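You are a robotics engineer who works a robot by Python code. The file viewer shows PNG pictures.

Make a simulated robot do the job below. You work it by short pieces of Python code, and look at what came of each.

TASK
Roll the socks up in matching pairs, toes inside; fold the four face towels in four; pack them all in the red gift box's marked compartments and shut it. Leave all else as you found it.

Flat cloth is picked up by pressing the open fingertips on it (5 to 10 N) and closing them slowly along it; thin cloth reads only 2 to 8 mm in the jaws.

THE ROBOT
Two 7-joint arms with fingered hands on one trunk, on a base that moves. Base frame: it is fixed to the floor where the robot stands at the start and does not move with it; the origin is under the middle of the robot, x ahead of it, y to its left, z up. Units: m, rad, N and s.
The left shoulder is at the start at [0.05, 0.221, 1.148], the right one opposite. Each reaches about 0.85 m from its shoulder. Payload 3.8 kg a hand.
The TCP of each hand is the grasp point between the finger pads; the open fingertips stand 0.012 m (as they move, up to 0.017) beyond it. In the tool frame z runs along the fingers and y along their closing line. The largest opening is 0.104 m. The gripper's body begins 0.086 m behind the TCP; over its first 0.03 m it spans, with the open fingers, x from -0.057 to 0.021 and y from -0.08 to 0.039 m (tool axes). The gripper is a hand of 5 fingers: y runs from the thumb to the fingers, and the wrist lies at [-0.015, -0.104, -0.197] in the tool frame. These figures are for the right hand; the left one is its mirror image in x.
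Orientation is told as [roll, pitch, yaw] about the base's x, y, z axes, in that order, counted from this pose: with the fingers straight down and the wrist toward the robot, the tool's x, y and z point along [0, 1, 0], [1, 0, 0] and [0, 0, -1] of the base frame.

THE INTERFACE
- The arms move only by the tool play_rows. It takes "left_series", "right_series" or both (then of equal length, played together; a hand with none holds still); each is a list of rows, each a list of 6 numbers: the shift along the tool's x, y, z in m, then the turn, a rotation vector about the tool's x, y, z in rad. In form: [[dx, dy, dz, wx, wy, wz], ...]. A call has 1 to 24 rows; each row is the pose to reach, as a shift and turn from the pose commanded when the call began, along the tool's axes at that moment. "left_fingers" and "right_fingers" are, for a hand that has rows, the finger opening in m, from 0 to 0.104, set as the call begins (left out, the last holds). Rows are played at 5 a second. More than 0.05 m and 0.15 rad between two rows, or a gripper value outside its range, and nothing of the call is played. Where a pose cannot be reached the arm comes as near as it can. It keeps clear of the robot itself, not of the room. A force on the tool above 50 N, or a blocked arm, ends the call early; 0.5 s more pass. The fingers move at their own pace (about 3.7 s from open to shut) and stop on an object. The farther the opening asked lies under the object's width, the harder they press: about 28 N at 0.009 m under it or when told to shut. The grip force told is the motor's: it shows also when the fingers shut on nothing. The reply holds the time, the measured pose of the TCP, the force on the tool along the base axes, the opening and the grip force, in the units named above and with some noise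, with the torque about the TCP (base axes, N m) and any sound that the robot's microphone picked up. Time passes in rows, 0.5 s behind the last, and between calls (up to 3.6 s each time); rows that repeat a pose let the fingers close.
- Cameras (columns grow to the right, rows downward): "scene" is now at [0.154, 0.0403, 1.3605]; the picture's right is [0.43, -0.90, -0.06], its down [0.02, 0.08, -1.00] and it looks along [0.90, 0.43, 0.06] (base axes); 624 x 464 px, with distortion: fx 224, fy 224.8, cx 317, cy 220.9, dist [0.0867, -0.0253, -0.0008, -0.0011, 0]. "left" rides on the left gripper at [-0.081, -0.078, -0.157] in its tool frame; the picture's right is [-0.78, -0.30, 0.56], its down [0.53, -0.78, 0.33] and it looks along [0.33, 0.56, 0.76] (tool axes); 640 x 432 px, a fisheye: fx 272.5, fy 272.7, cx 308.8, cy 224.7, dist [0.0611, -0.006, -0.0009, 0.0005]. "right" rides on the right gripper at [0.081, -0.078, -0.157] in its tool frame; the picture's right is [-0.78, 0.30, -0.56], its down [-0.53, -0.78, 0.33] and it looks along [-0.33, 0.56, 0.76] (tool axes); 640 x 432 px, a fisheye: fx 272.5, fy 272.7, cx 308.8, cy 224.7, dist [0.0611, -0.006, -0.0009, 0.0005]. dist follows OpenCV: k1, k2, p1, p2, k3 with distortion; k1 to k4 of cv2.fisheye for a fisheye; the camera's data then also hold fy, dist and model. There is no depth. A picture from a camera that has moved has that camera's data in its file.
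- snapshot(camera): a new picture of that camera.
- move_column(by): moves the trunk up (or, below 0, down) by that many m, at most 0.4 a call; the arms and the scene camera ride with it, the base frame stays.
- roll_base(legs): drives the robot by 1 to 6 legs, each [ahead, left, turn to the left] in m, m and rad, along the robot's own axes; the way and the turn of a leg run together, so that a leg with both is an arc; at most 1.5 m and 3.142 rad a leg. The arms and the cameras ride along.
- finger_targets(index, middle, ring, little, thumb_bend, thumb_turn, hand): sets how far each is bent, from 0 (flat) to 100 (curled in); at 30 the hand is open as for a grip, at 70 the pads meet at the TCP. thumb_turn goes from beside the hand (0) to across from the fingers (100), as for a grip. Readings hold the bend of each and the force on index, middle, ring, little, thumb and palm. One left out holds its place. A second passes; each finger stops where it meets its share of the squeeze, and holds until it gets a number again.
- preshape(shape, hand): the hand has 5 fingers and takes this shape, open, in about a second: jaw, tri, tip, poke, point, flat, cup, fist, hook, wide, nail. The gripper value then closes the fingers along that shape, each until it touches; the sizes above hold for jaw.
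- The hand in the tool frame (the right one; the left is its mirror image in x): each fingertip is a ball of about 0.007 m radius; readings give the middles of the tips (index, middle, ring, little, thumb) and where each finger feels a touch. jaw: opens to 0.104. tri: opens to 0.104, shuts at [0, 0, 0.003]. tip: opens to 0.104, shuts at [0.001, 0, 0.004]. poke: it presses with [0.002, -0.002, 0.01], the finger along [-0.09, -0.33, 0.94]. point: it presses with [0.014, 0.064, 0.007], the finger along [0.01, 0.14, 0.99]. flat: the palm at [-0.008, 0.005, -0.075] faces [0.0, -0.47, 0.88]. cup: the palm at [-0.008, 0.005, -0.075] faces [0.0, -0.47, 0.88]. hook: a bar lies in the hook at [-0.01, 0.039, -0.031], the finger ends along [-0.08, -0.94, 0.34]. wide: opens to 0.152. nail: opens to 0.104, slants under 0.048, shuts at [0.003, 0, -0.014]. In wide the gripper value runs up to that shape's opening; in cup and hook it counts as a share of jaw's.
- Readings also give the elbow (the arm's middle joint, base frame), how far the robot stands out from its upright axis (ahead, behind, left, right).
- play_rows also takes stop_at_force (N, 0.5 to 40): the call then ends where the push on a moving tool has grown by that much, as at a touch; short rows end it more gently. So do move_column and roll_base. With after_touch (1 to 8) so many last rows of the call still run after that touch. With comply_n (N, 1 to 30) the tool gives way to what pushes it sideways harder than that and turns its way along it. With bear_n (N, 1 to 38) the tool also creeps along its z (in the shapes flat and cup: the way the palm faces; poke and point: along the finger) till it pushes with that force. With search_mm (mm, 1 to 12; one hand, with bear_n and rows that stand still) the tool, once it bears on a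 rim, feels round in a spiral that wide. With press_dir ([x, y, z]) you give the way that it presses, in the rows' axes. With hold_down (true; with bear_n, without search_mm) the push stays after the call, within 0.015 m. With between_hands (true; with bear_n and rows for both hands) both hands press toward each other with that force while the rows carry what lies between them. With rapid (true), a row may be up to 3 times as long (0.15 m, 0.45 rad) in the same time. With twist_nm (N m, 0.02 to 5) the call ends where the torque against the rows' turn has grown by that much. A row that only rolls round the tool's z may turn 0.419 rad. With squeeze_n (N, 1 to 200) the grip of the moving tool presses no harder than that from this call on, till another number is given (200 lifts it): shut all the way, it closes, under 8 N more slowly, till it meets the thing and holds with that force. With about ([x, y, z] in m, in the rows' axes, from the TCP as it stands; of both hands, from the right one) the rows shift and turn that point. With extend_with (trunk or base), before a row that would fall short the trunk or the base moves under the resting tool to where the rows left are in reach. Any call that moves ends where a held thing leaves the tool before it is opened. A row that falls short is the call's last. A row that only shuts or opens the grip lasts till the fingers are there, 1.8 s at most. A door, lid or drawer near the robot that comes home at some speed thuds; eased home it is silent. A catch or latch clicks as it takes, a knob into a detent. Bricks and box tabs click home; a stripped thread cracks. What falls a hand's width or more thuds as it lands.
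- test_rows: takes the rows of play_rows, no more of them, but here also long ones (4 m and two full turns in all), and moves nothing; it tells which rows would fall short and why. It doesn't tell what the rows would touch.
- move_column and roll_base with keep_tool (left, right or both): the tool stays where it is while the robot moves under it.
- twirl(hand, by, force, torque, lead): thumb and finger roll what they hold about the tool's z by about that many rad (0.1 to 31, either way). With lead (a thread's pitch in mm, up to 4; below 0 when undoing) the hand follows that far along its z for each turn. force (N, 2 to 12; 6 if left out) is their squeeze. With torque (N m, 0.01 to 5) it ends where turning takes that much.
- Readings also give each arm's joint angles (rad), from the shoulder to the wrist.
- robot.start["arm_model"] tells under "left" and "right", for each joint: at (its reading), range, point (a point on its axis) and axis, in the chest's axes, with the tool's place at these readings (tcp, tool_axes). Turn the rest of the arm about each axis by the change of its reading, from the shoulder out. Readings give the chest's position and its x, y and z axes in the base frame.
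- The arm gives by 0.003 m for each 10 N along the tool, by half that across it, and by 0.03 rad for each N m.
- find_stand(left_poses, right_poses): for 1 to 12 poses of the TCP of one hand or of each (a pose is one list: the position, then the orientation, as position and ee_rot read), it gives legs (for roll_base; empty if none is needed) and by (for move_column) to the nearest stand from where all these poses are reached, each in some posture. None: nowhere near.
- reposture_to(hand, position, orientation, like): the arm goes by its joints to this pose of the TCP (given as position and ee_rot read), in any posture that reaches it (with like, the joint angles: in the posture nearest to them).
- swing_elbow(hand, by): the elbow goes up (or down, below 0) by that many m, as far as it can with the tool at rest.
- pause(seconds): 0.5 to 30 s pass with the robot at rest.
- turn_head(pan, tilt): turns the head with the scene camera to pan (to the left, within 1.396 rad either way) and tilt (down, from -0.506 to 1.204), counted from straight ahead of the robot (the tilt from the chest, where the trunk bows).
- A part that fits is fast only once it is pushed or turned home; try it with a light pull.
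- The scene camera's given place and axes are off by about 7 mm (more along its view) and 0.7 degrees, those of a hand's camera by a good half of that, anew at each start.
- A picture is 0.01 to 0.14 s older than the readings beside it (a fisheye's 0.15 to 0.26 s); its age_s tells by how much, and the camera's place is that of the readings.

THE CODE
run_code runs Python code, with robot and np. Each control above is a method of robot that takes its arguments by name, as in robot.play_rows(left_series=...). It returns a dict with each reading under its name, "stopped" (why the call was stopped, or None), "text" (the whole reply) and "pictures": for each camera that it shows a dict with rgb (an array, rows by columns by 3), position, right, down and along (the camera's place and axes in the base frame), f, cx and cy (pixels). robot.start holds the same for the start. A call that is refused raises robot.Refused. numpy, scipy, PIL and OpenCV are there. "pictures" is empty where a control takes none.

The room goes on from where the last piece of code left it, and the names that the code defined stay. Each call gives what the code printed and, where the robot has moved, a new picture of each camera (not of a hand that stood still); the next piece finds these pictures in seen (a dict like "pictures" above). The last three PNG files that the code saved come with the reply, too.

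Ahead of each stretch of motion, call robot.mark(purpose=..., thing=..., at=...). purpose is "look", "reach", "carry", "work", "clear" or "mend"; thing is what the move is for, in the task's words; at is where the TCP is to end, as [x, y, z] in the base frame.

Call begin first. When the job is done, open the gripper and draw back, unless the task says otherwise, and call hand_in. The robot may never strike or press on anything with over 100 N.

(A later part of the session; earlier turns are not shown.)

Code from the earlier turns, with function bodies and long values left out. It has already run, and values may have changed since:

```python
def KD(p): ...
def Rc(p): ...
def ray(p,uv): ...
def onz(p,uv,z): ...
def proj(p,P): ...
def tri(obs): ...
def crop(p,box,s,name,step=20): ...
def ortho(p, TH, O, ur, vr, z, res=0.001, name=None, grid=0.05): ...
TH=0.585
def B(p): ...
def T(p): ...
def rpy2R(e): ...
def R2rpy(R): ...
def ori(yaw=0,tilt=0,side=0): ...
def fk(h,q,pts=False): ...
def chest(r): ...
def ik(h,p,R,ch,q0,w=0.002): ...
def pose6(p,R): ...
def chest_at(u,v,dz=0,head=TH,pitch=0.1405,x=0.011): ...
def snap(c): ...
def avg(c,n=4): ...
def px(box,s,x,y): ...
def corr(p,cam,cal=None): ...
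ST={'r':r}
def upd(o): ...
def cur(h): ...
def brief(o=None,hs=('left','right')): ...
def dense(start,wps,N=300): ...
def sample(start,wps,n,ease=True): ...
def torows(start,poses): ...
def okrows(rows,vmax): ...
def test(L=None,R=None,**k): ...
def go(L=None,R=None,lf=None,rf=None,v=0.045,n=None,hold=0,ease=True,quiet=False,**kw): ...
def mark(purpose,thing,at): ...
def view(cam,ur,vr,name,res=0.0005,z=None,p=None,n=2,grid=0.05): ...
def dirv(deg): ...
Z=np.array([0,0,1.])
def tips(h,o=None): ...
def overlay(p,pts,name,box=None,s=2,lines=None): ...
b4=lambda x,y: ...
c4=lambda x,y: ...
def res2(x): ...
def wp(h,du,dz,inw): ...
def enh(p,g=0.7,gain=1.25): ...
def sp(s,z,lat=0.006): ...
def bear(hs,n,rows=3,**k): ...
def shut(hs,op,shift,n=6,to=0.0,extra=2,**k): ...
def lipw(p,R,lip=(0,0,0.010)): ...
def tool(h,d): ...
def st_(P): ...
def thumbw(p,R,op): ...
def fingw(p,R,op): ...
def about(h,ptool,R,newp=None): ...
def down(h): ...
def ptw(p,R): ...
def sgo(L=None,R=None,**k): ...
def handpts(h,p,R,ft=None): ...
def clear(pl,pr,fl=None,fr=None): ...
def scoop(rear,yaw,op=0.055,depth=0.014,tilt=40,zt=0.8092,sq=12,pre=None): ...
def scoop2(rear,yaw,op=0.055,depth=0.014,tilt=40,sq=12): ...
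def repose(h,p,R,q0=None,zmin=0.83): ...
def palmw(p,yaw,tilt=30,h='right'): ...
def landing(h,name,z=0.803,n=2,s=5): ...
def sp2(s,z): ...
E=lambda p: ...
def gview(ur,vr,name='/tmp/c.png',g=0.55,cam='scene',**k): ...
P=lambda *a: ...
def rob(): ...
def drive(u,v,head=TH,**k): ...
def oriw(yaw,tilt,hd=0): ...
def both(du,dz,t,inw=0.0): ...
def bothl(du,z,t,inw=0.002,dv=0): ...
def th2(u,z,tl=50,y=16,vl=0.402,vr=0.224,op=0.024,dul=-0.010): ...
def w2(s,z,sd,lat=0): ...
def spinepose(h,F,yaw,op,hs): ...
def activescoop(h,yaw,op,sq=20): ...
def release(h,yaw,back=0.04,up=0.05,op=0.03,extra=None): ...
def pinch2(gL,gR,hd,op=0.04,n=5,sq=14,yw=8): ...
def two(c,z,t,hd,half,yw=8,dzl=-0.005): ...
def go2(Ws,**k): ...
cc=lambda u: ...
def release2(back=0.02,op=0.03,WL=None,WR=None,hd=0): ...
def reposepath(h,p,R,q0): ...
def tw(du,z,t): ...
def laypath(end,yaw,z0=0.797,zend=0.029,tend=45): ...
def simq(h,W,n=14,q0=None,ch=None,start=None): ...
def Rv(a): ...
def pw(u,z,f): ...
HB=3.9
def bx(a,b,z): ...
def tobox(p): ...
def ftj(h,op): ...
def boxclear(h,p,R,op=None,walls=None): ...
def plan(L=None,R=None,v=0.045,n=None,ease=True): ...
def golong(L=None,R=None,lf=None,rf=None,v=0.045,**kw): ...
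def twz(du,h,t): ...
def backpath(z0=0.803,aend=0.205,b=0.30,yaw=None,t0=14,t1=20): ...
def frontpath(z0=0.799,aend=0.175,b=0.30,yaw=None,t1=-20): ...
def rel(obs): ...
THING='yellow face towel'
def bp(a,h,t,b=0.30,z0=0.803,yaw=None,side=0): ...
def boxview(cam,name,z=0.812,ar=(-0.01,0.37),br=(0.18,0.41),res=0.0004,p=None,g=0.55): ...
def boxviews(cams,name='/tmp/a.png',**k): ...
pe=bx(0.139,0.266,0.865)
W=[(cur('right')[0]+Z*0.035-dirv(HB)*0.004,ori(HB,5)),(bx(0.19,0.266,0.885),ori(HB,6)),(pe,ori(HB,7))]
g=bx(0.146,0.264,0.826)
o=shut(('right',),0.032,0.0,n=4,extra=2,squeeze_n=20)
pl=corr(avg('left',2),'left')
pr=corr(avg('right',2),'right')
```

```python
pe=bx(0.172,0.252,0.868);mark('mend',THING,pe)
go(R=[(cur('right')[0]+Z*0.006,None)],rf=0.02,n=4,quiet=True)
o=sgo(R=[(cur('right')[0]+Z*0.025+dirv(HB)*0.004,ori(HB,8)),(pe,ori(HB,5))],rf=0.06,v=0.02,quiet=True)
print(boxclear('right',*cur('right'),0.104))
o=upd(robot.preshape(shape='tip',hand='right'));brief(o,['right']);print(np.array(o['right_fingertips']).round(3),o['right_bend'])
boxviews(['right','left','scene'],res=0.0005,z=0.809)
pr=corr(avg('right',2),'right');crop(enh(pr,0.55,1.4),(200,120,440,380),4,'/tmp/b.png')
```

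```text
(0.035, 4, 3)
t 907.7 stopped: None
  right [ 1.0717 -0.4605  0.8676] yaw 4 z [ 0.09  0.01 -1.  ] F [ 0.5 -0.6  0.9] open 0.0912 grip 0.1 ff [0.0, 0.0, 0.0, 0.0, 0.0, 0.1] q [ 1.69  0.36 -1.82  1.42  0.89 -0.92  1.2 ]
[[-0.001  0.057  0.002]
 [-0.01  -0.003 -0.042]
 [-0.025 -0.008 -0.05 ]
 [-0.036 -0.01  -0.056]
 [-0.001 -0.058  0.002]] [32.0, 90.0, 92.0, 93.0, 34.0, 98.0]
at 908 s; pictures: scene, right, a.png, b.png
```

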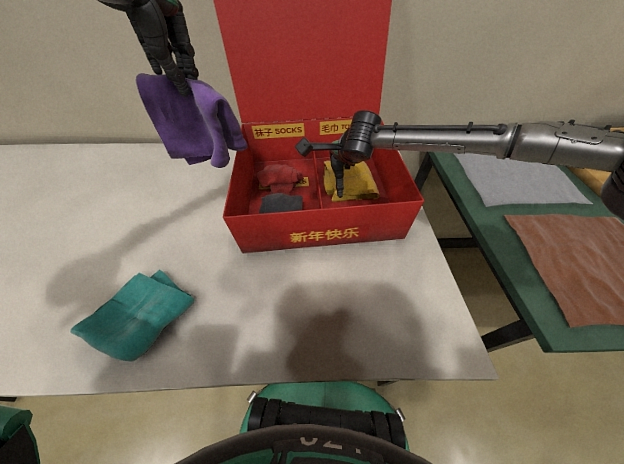

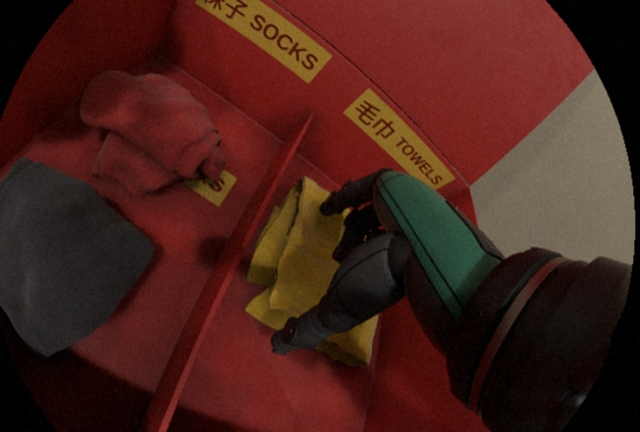

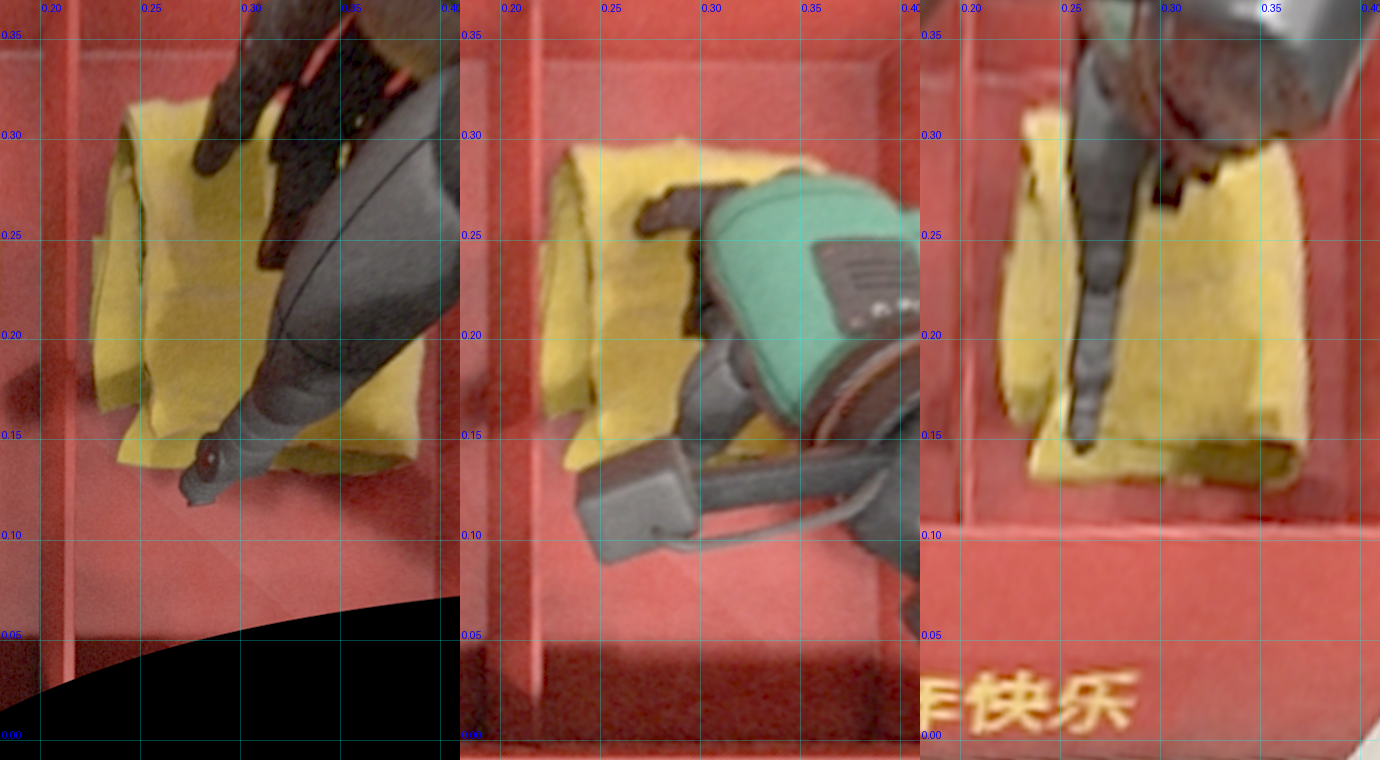

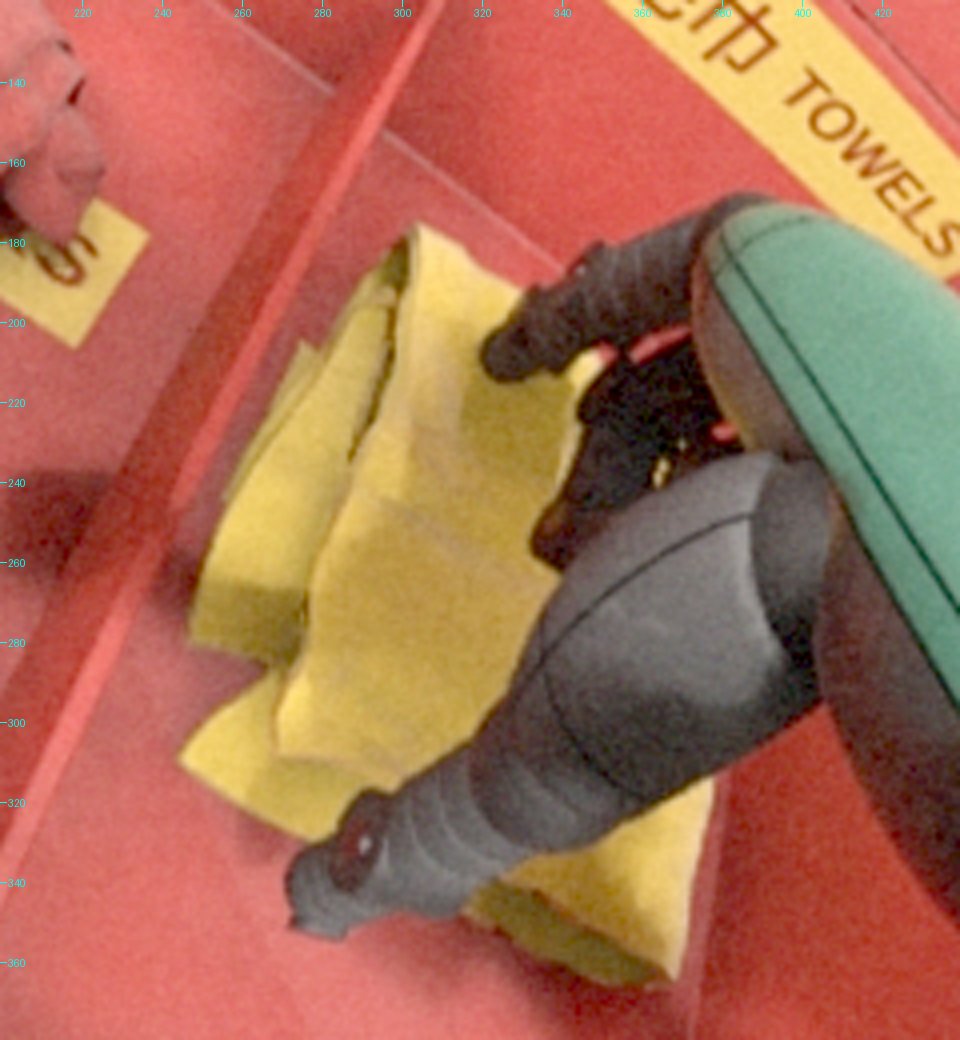

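```python
R=ori(HB+9,4);g=bx(0.18,0.2425,0.838);print(boxclear('right',g-Z*0.018,R))
mark('mend',THING,g-Z*0.018)
o=sgo(R=[(g,R)],rf=0.056,v=0.012,hold=2);print(tobox(tips('right')).round(3))
p=corr(avg('right',2),'right');t=tips('right')[[0,4]];t2=t.copy();t2[:,2]=0.811
overlay(enh(p,0.55,1.4),np.vstack([t,t2]),'/tmp/b.png',(220,150,400,370),5)
```

```text
(0.017, 4, 3)
t 909.5 stopped: None
  right [ 1.0791 -0.4504  0.8376] yaw 13 z [ 0.07  0.01 -1.  ] F [ 0.1 -0.7  0.8] open 0.0552 grip 0.1 ff [0.1, 0.0, 0.1, 0.0, 0.1, 0.0] q [ 1.65  0.31 -1.85  1.31  0.98 -0.77  1.  ]
   > right joints allow a turn about the tool's z of: [1.396, -0.349]
[[0.215 0.238 0.836]
 [0.175 0.253 0.884]
 [0.173 0.269 0.892]
 [0.174 0.282 0.899]
 [0.146 0.249 0.833]]
at 910 s; pictures: scene, right, b.png
```

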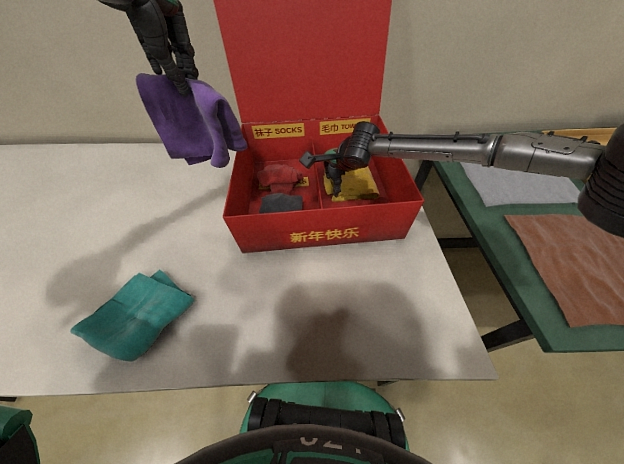

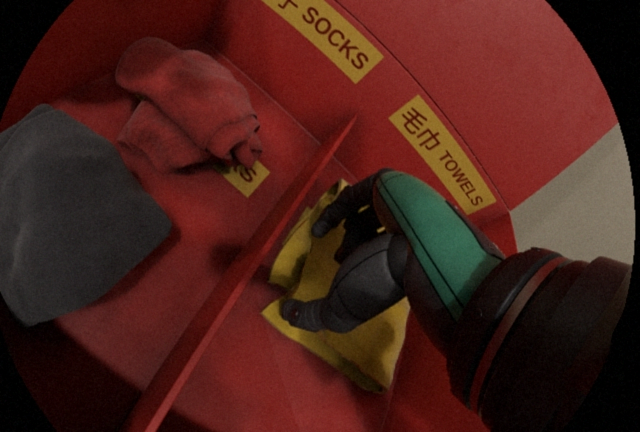

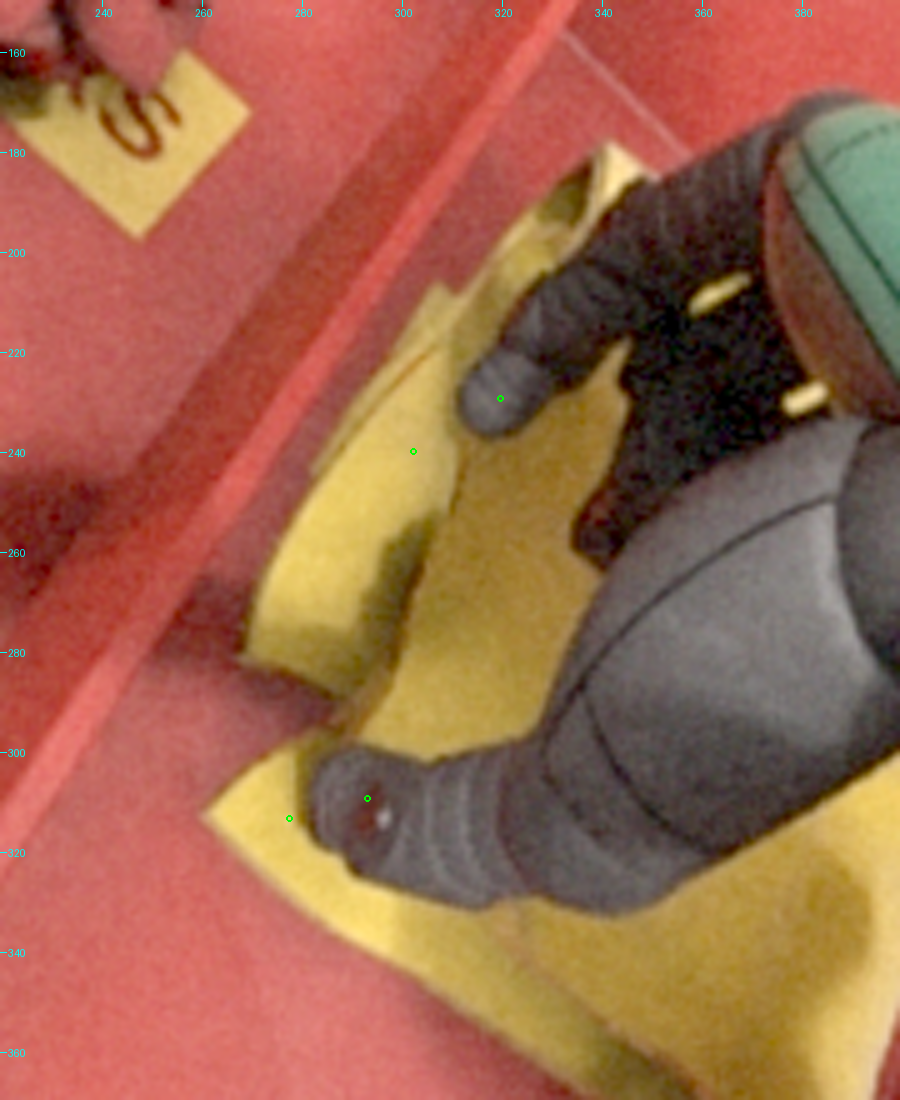

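```python
sgo(R=[(bx(0.18,0.241,0.824),ori(HB+10,4))],v=0.008,quiet=True)
o=bear(('right',),5,5);brief(o,['right']);print(tobox(tips('right'))[[0,4]].round(3))
mark('mend',THING,tool('right',[0,-0.015,0]))
o=shut(('right',),0.055,-0.015,n=5,to=0.025,extra=1);brief(o,['right']);print(tobox(tips('right'))[[0,4]].round(3))
p=corr(avg('right',2),'right');crop(enh(p,0.55,1.4),(220,150,400,370),5,'/tmp/b.png')
pl=corr(avg('left',2),'left');crop(enh(pl),(420,80,630,290),5,'/tmp/a.png')
```

```text
t 912.0 stopped: None
  right [ 1.0789 -0.4481  0.827 ] yaw 14 z [ 0.07  0.02 -1.  ] F [ 0.9 -1.2  4. ] open 0.056 grip 0.1 ff [0.0, 0.0, 0.1, 0.0, 0.0, 0.0] q [ 1.63  0.31 -1.85  1.29  0.98 -0.74  0.97]
   > right joints allow a turn about the tool's z of: [1.396, -0.349]
[[0.215 0.235 0.825]
 [0.144 0.247 0.821]]
t 914.0 stopped: None
  right [ 1.0647 -0.4509  0.8246] yaw 14 z [ 0.07  0.02 -1.  ] F [ 0.4 -0.4  5.4] open 0.0172 grip 2.1 ff [0.0, 0.1, 0.0, 0.1, 0.0, 0.0] q [ 1.63  0.35 -1.85  1.37  0.92 -0.76  1.03]
   > right joints allow a turn about the tool's z of: [1.571, -0.349]
[[0.174 0.24  0.823]
 [0.153 0.245 0.822]]
at 914 s; pictures: scene, right, b.png, a.png
```

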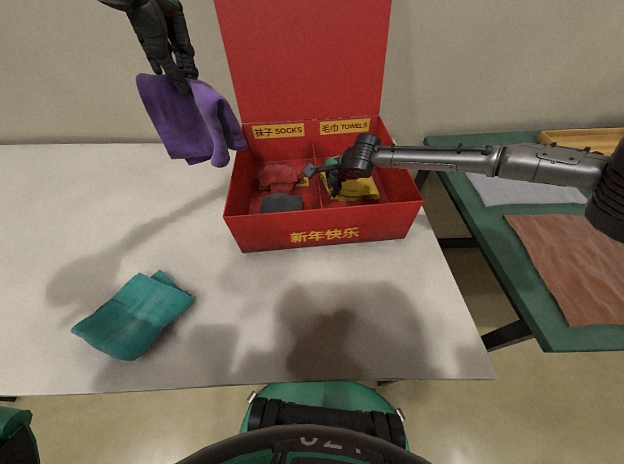

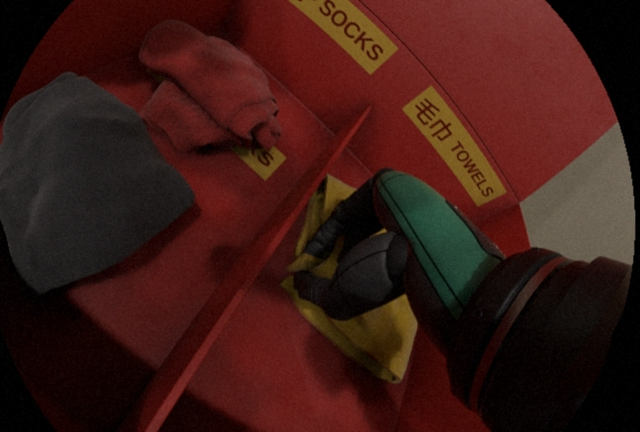

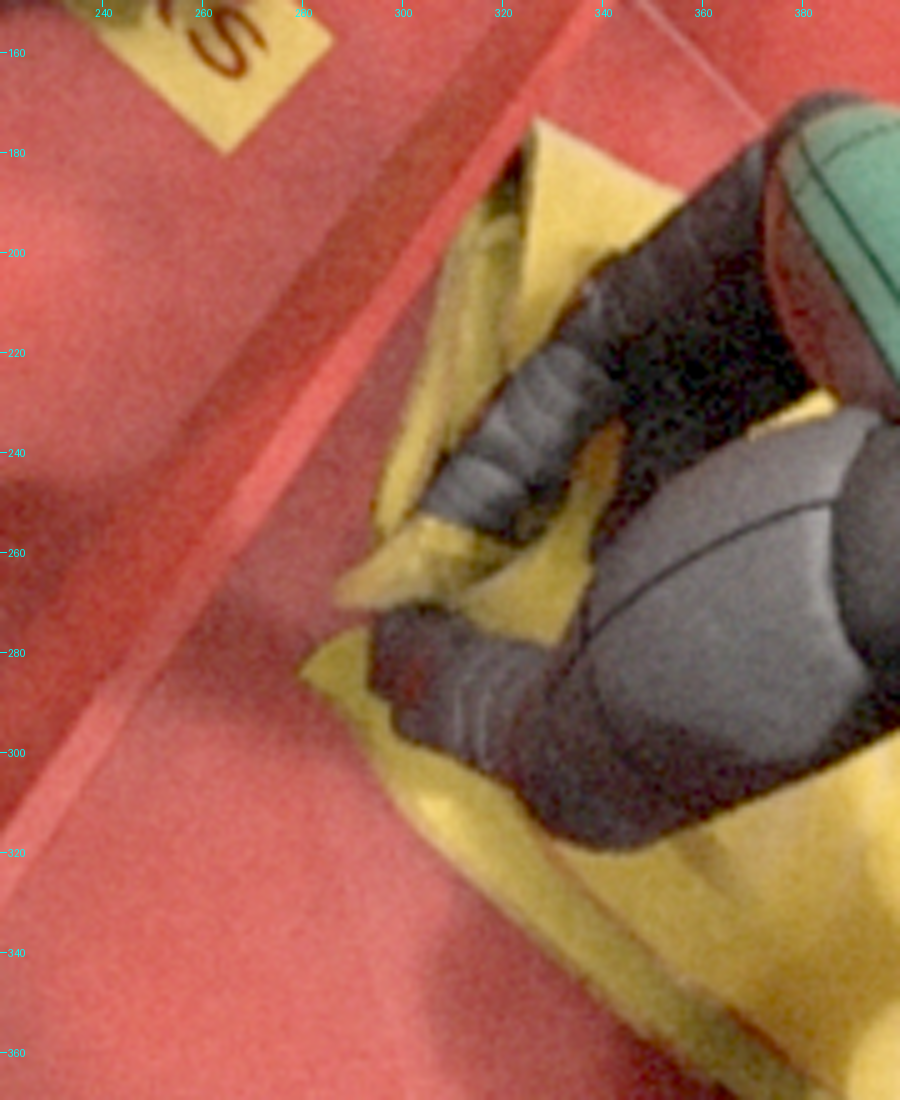

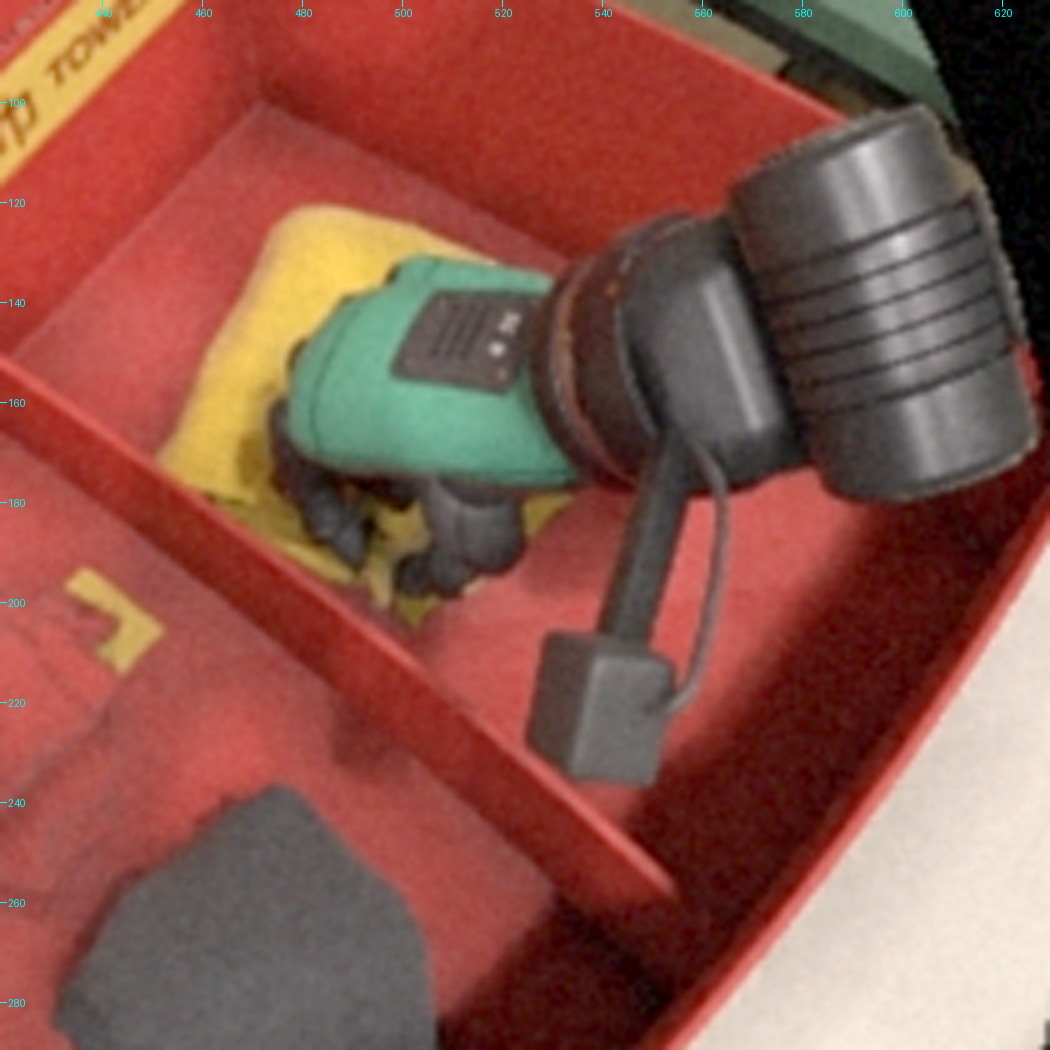

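```python
pe=bx(0.13,0.28,0.93);mark('clear',THING,pe)
o=sgo(R=[(cur('right')[0]+Z*0.03+dirv(HB-90)*0.002,None),(pe,ori(HB+4,4))],rf=0.035,v=0.018)
boxviews(['right','left','scene'],res=0.0005,z=0.809)
p=corr(avg('right',3),'right');crop(enh(p,0.55,1.4),(220,140,400,340),5,'/tmp/b.png')
```

```text
t 916.7 stopped: None
  right [ 1.0313 -0.4906  0.9277] yaw 8 z [ 0.06  0.01 -1.  ] F [ 0.5 -0.6  0.6] open 0.0356 grip 0.0 ff [0.1, 0.0, 0.0, 0.1, 0.1, 0.0] q [ 1.81  0.56 -1.78  1.68  1.02 -0.99  1.09]
   > right joints allow a turn about the tool's z of: [2.094, -1.92]
at 917 s; pictures: scene, right, a.png, b.png
```

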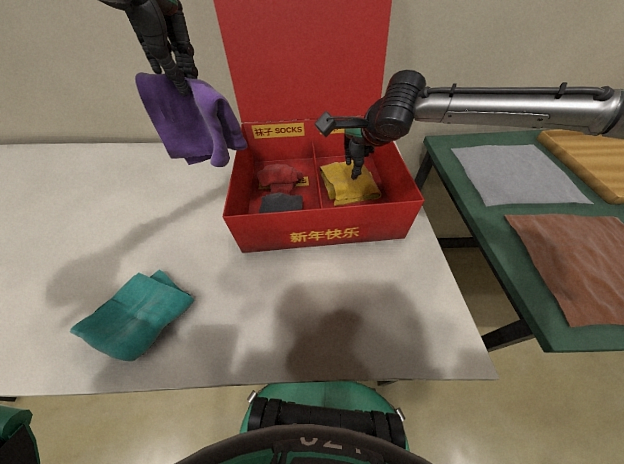

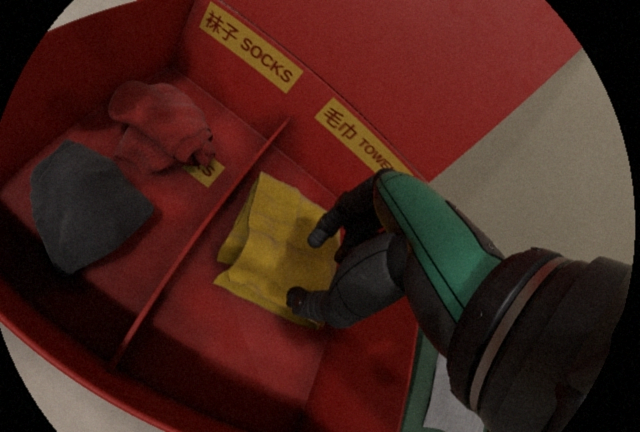

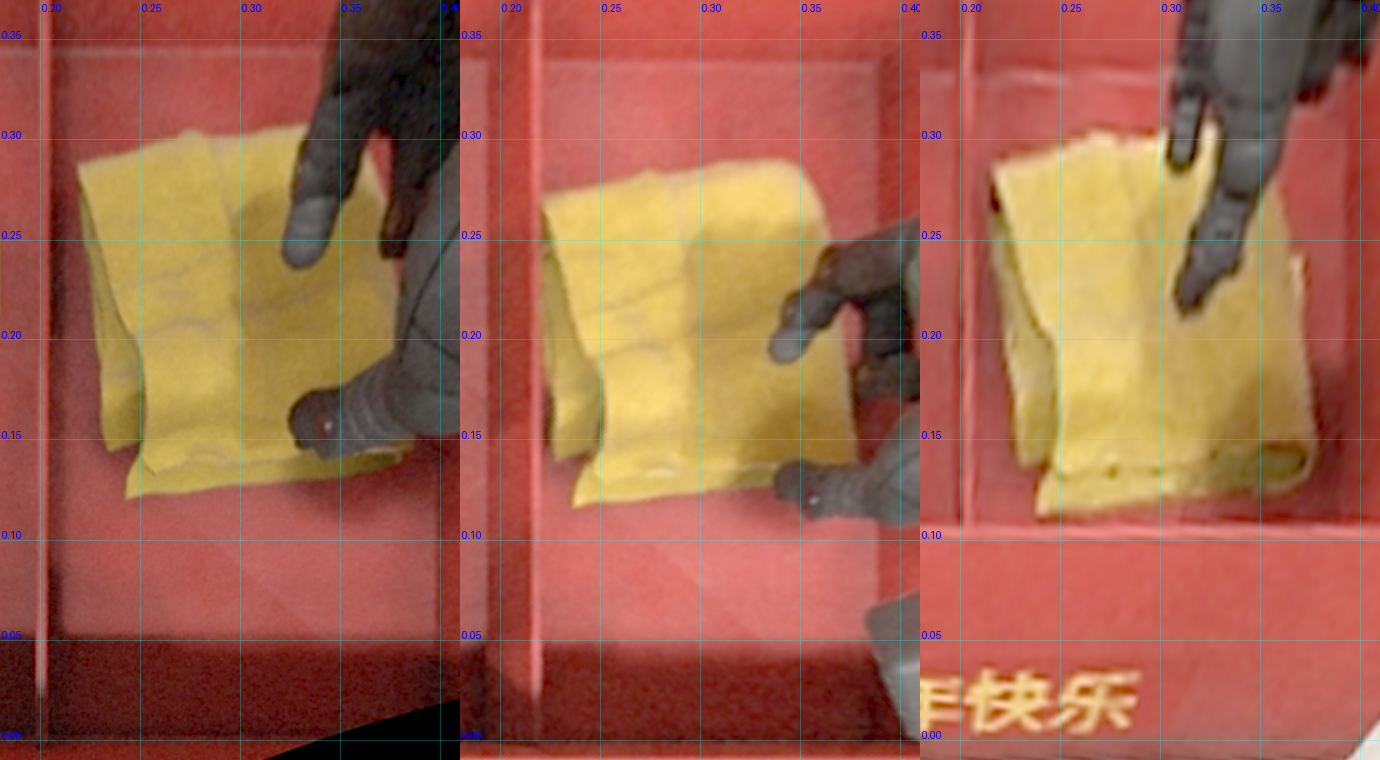

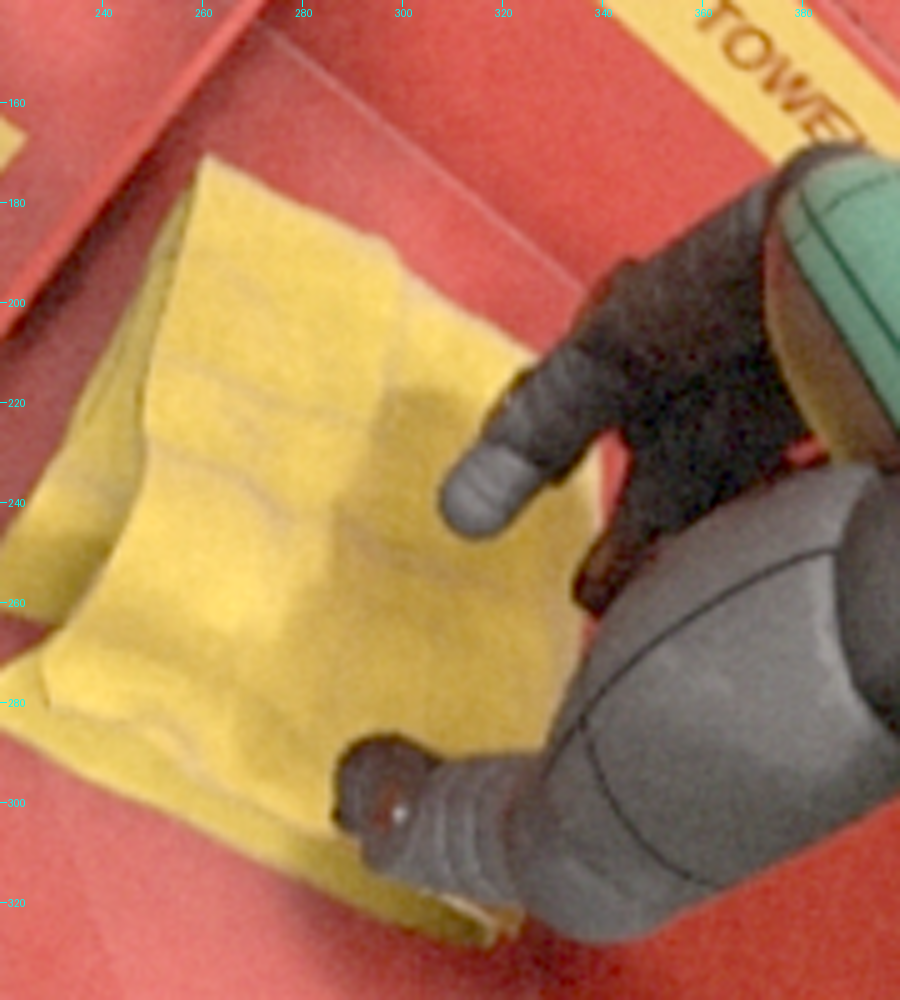

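```python
ps=corr(avg('scene',4),'scene');pl=corr(avg('left',4),'left')
crop(enh(ps),(120,40,270,190),6,'/tmp/a.png');crop(enh(pl),(220,220,430,390),5,'/tmp/b.png')
```

```text
at 917 s; pictures: a.png, b.png
```

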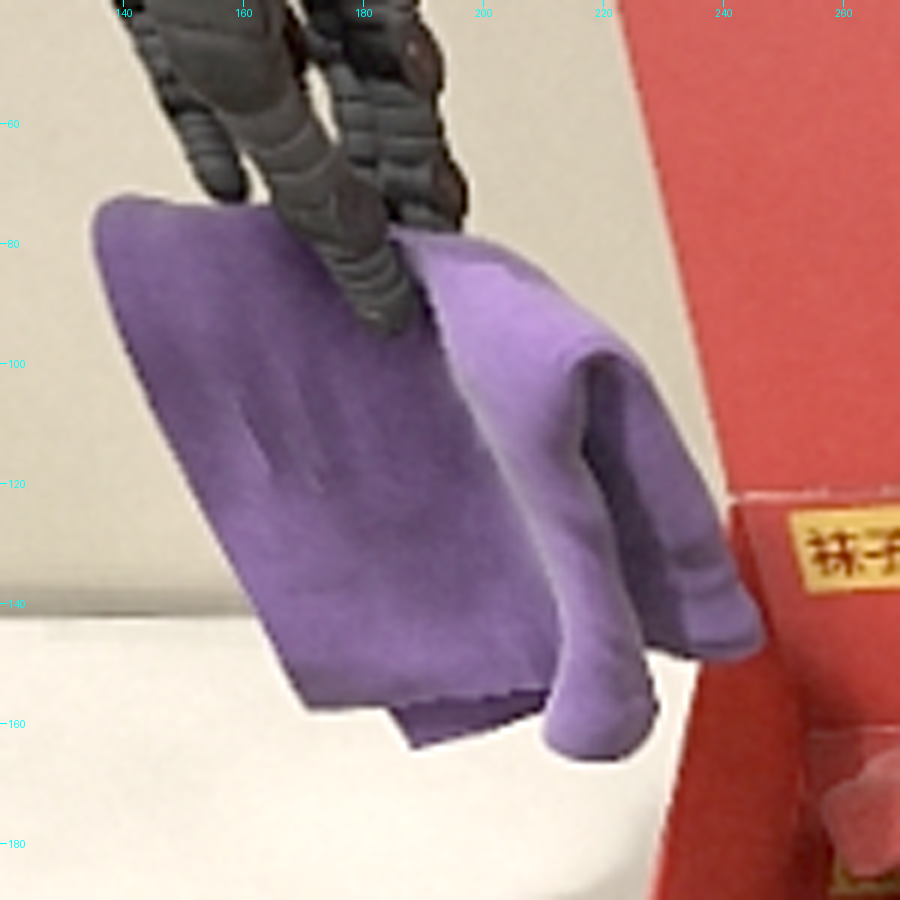

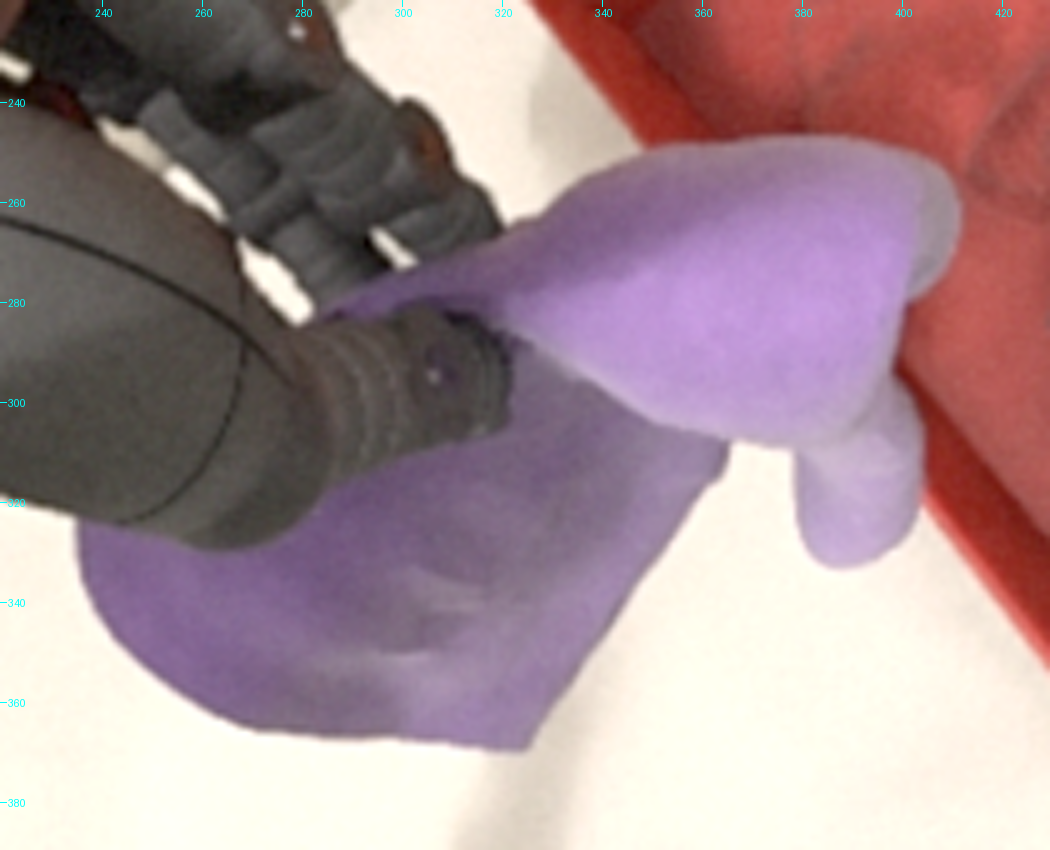

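```python
pL_,RL_=cur('left');hdL=-10
def relL(obs):
    X,e=tri([(p,np.array([uv],float)) for p,uv in obs]);d=T(X)-pL_;return np.array([d@dirv(hdL),d@dirv(hdL+90),d[2]]).round(3),e
print('near-left corner',relL([(ps,(171,158)),(pl,(325,369))]))
print('near leg',relL([(ps,(220,165)),(pl,(390,328))]))
print('far leg',relL([(ps,(245,146)),(pl,(409,265))]))
print('top left',relL([(ps,(137,75)),(pl,(240,340))]))
print('top right',relL([(ps,(217,99)),(pl,(393,295))]))
def bl(a,h,t,b=0.30,yaw=None): return bp(a,h,t,b,z0=0.799,yaw=yaw)
WL=[(bx(0.075,0.17,1.10),ori(-3,2)),bl(0.062,0.26,3),bl(0.055,0.15,3),bl(0.078,0.12,-4),bl(0.115,0.088,-11),bl(0.145,0.058,-16),bl(0.158,0.04,-18)]
WR=[(bx(0.11,0.31,1.02),ori(6,2)),(bx(0.02,0.44,1.09),ori(0,0)),(bx(-0.08,0.52,1.10),ori(-5,0))]
print([boxclear('left',*w,0.0) for w in WL]);print(simq('left',WL,12).round(2)[-4:]);test(L=WL);test(R=WR)
print([float(clear(w,WR[-1])[0]) for w in WL],WR[-1][0])
```

```text
near-left corner (array([-0.05 ,  0.068, -0.112]), [0.0034, 0.0034])
near leg (array([-0.033, -0.008, -0.133]), [0.0051, 0.0051])
far leg (array([ 0.01 , -0.054, -0.114]), [0.0015, 0.0015])
top left (array([-0.03 ,  0.054,  0.015]), [0.0009, 0.0009])
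top right (array([-0.037, -0.054, -0.007]), [0.0061, 0.0061])
[(0.169, 0, 14), (0.126, 0, 14), (0.036, 0, 14), (0.045, 0, 13), (0.057, 4, 12), (0.045, 4, 12), (0.042, 4, 11)]
[[ 1.69  0.21 -1.58  1.65  0.88 -1.59  1.62  0.  ]
 [ 1.63  0.18 -1.56  1.42  0.96 -1.48  1.46  0.  ]
 [ 1.57  0.1  -1.54  1.13  1.04 -1.39  1.26  0.  ]
 [ 1.52 -0.05 -1.51  0.74  1.1  -1.3   1.03  0.  ]]
19 rows: left hand would fall short: row 9, 10, 11, 12, 13, 14, 15, 16, 17, 18, 19 (row 9: the arm would meet the other arm; short by 0.025 m and 0.017 rad; the last pose is in reach with the trunk moved by -0.05 m; with extend_with the robot looks for a place from which the rows are in reach)
left fingertips at the last pose, as now bent (base frame): [[1.17, 0.158, 0.834], [1.159, 0.172, 0.834], [1.148, 0.184, 0.839], [1.144, 0.199, 0.849], [1.152, 0.152, 0.84]]
12 rows: every row is in reach
right fingertips at the last pose, as now bent (base frame): [[1.131, -0.145, 1.097], [1.11, -0.167, 1.148], [1.114, -0.182, 1.157], [1.119, -0.192, 1.163], [1.086, -0.169, 1.098]]
[0.169, 0.083, 0.103, 0.115, 0.149, 0.188, 0.208] [ 0.8386 -0.7442  1.1   ]
at 917 s; pictures: scene
```

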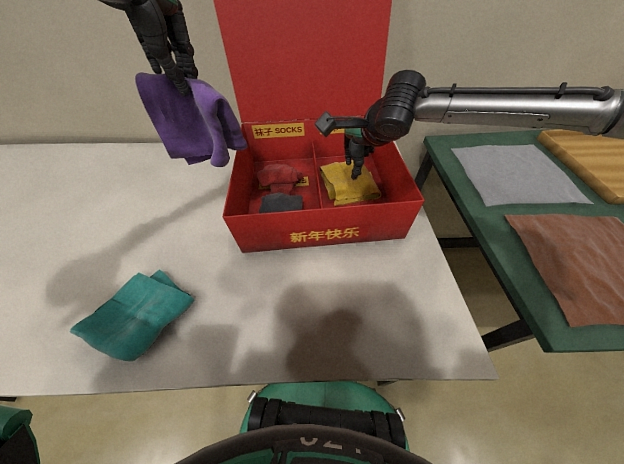

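```python
THING='purple face towel'
WL=[bl(0.066,0.25,3,b=0.298),bl(0.062,0.155,3,b=0.298),bl(0.082,0.124,-4),bl(0.118,0.094,-11),bl(0.148,0.068,-16),bl(0.166,0.052,-18)]
mark('carry',THING,WL[-1][0])
sgo(L=[(bx(0.075,0.16,1.10),ori(-2,2))],R=WR,v=0.04,quiet=True)
o=sgo(L=WL,v=0.02)
pl=corr(avg('left',2),'left');crop(enh(pl,0.55,1.4),(200,150,460,432),4,'/tmp/b.png')
boxviews(['right','left','scene'],res=0.0005,z=0.812)
```

```text
t 927.7 stopped: None
  left [ 1.068  -0.508   0.8513] yaw 4 z [-0.31 -0.02 -0.95] F [-0.6 -0.1  0.1] open 0.0 grip 19.8 ff [0.0, 0.0, 0.1, 0.0, 0.1, 0.0] q [ 1.53 -0.08 -1.48  0.69  1.1  -1.31  0.99]
   > left joints allow a turn about the tool's z of: [1.047, -0.175]
at 928 s; pictures: scene, right, left, b.png, a.png
```

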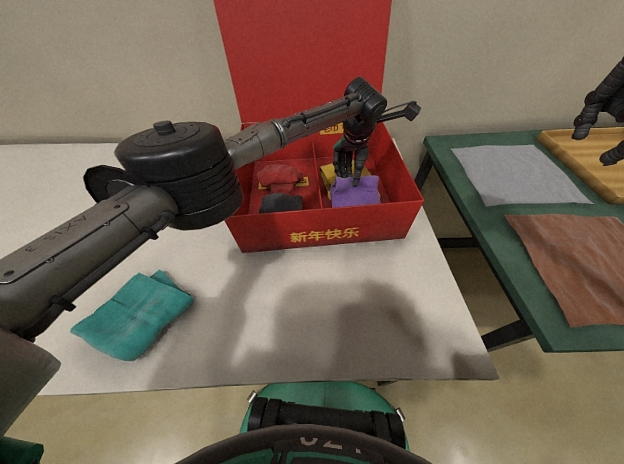

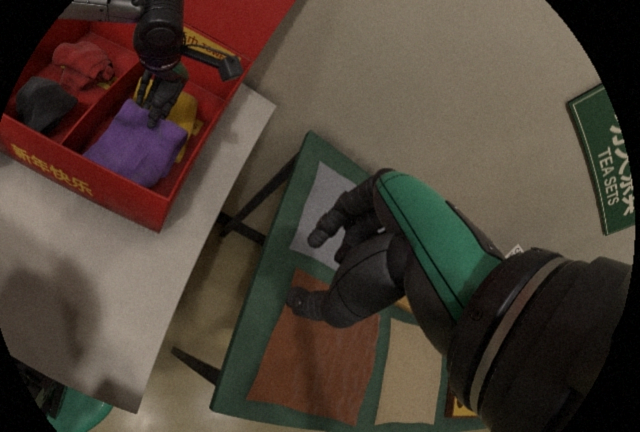

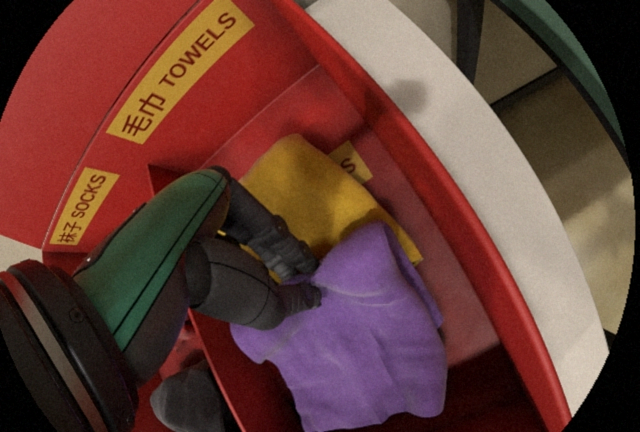

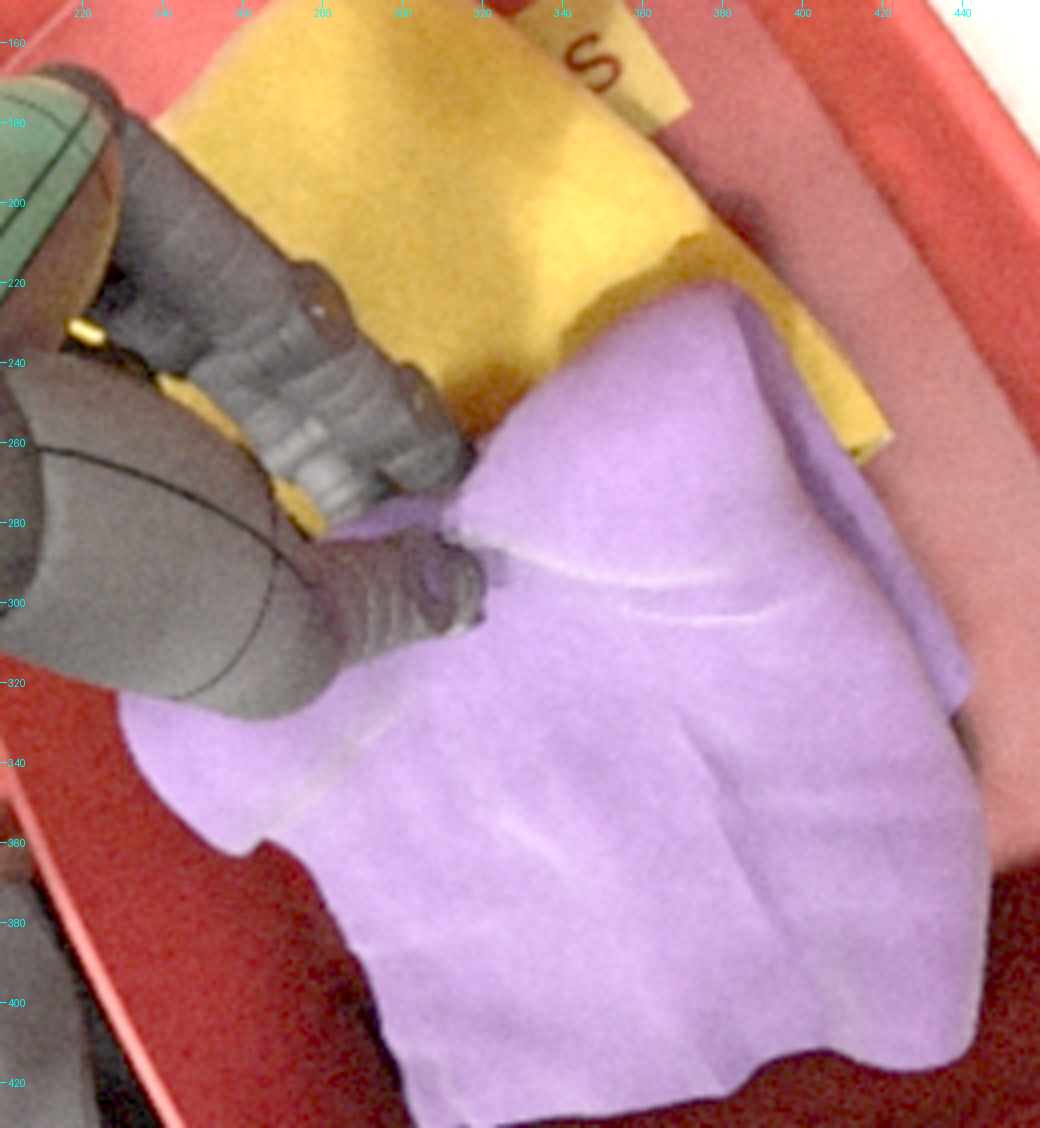

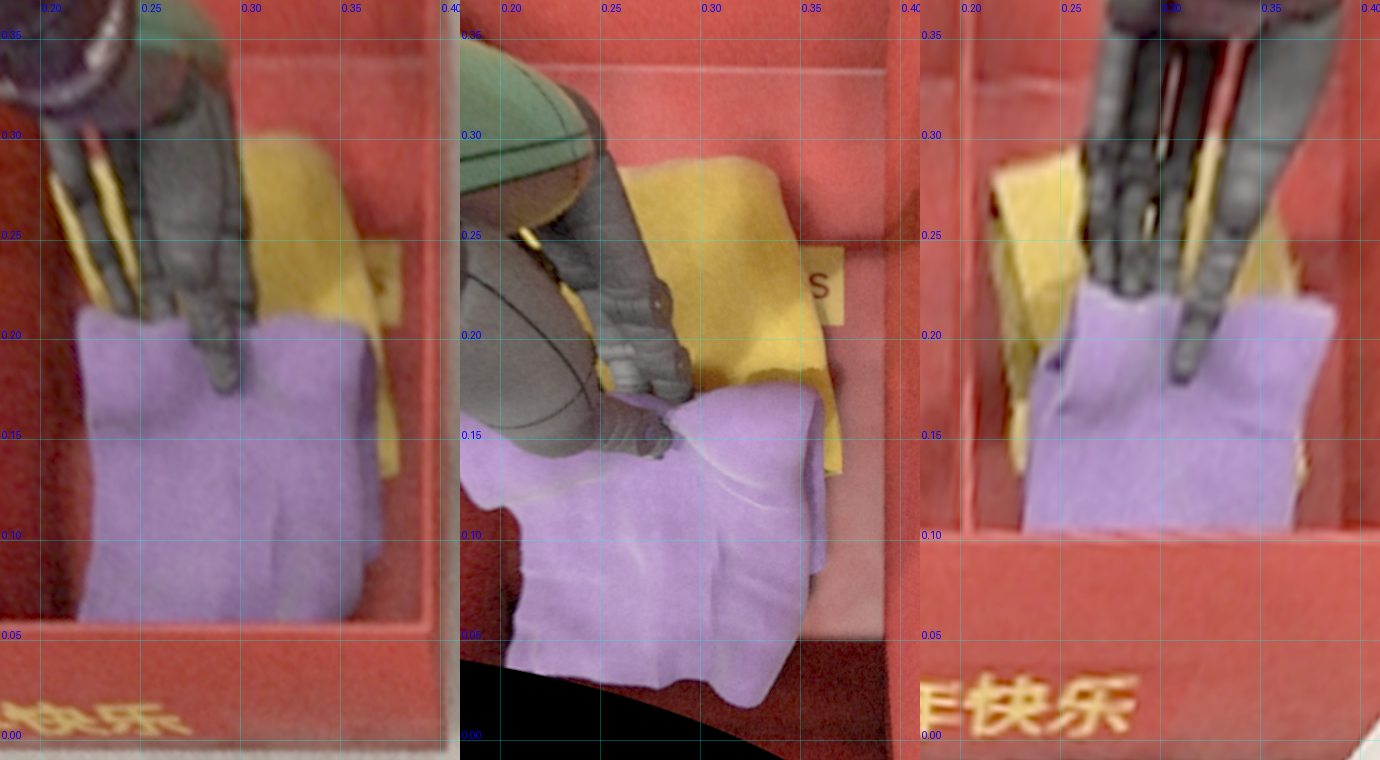

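```python
for t in (-30,-45):
    w=bl(0.195,0.046,t);print(t,boxclear('left',*w,0.0));test(L=[w])
    p,R=w;print(robot.find_stand(left_poses=[list(map(float,np.r_[B(p),R2rpy(R)]))])['text'][:300])
q=np.array(ST['r']['left_joint angles'])
for hdg in (-20,-28,-35):
    ch=chest_at(0.444,-0.389,0,TH+np.radians(hdg))
    for w in (bl(0.166,0.052,-18),bl(0.195,0.046,-45),bl(0.195,0.046,-55)):
        q2,e=ik('left',B(w[0]),w[1],ch,q);print(hdg,q2.round(2),round(e,4))
A,r_=handpts('left',*bl(0.195,0.046,-50));Q=tobox(A);i=(Q[:,2]-r_).argmin();print(Q[i],r_[i],i//6)
```

```text
-30 (0.042, 4, 11)
2 rows: left hand would fall short: row 1, 2 (row 1: the arm is stretched; short by 0.006 m and 0.035 rad; the last pose is in reach with the trunk moved by -0.15 m; with extend_with the robot looks for a place from which the rows are in reach)
left fingertips at the last pose, as now bent (base frame): [[1.198, 0.18, 0.84], [1.188, 0.194, 0.84], [1.178, 0.207, 0.844], [1.175, 0.223, 0.854], [1.181, 0.176, 0.849]]
legs: [[0.0, 0.0, -0.524]]
by: -0.1
-45 (0.041, 4, 11)
5 rows: left hand would fall short: row 2, 3, 4, 5 (row 2: the arm is stretched; short by 0.006 m and 0.087 rad; no clear posture reaches the last pose from here; it does with the base 0.1 m ahead and 0.0 to the left and the trunk moved by -0.15; with extend_with the robot looks for a place from which the rows are in reach)
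left fingertips at the last pose, as now bent (base frame): [[1.197, 0.179, 0.84], [1.187, 0.194, 0.84], [1.178, 0.207, 0.844], [1.177, 0.225, 0.851], [1.183, 0.177, 0.853]]
legs: [[0.0, 0.0, -1.047]]
by: -0.1
-20 [ 1.51  0.38 -1.47  1.13  1.08 -1.39  1.2 ] 0.0
-20 [ 1.55 -0.   -1.32  0.19  1.36 -1.47  0.62] 0.0298
-20 [ 1.55  0.03 -1.34  0.19  1.48 -1.52  0.61] 0.0523
-28 [ 1.49  0.63 -1.46  1.33  1.08 -1.41  1.29] 0.0
-28 [ 1.54  0.14 -1.27  0.19  1.34 -1.54  0.6 ] 0.0093
-28 [ 1.53  0.17 -1.28  0.19  1.44 -1.59  0.58] 0.0319
-35 [ 1.47  0.84 -1.45  1.48  1.09 -1.42  1.35] 0.0
-35 [ 1.47  0.48 -1.28  0.58  1.4  -1.59  0.76] 0.0
-35 [ 1.52  0.31 -1.24  0.19  1.43 -1.65  0.56] 0.0148
[0.2532 0.2554 0.8389] 0.011 11
at 928 s; pictures: scene
```

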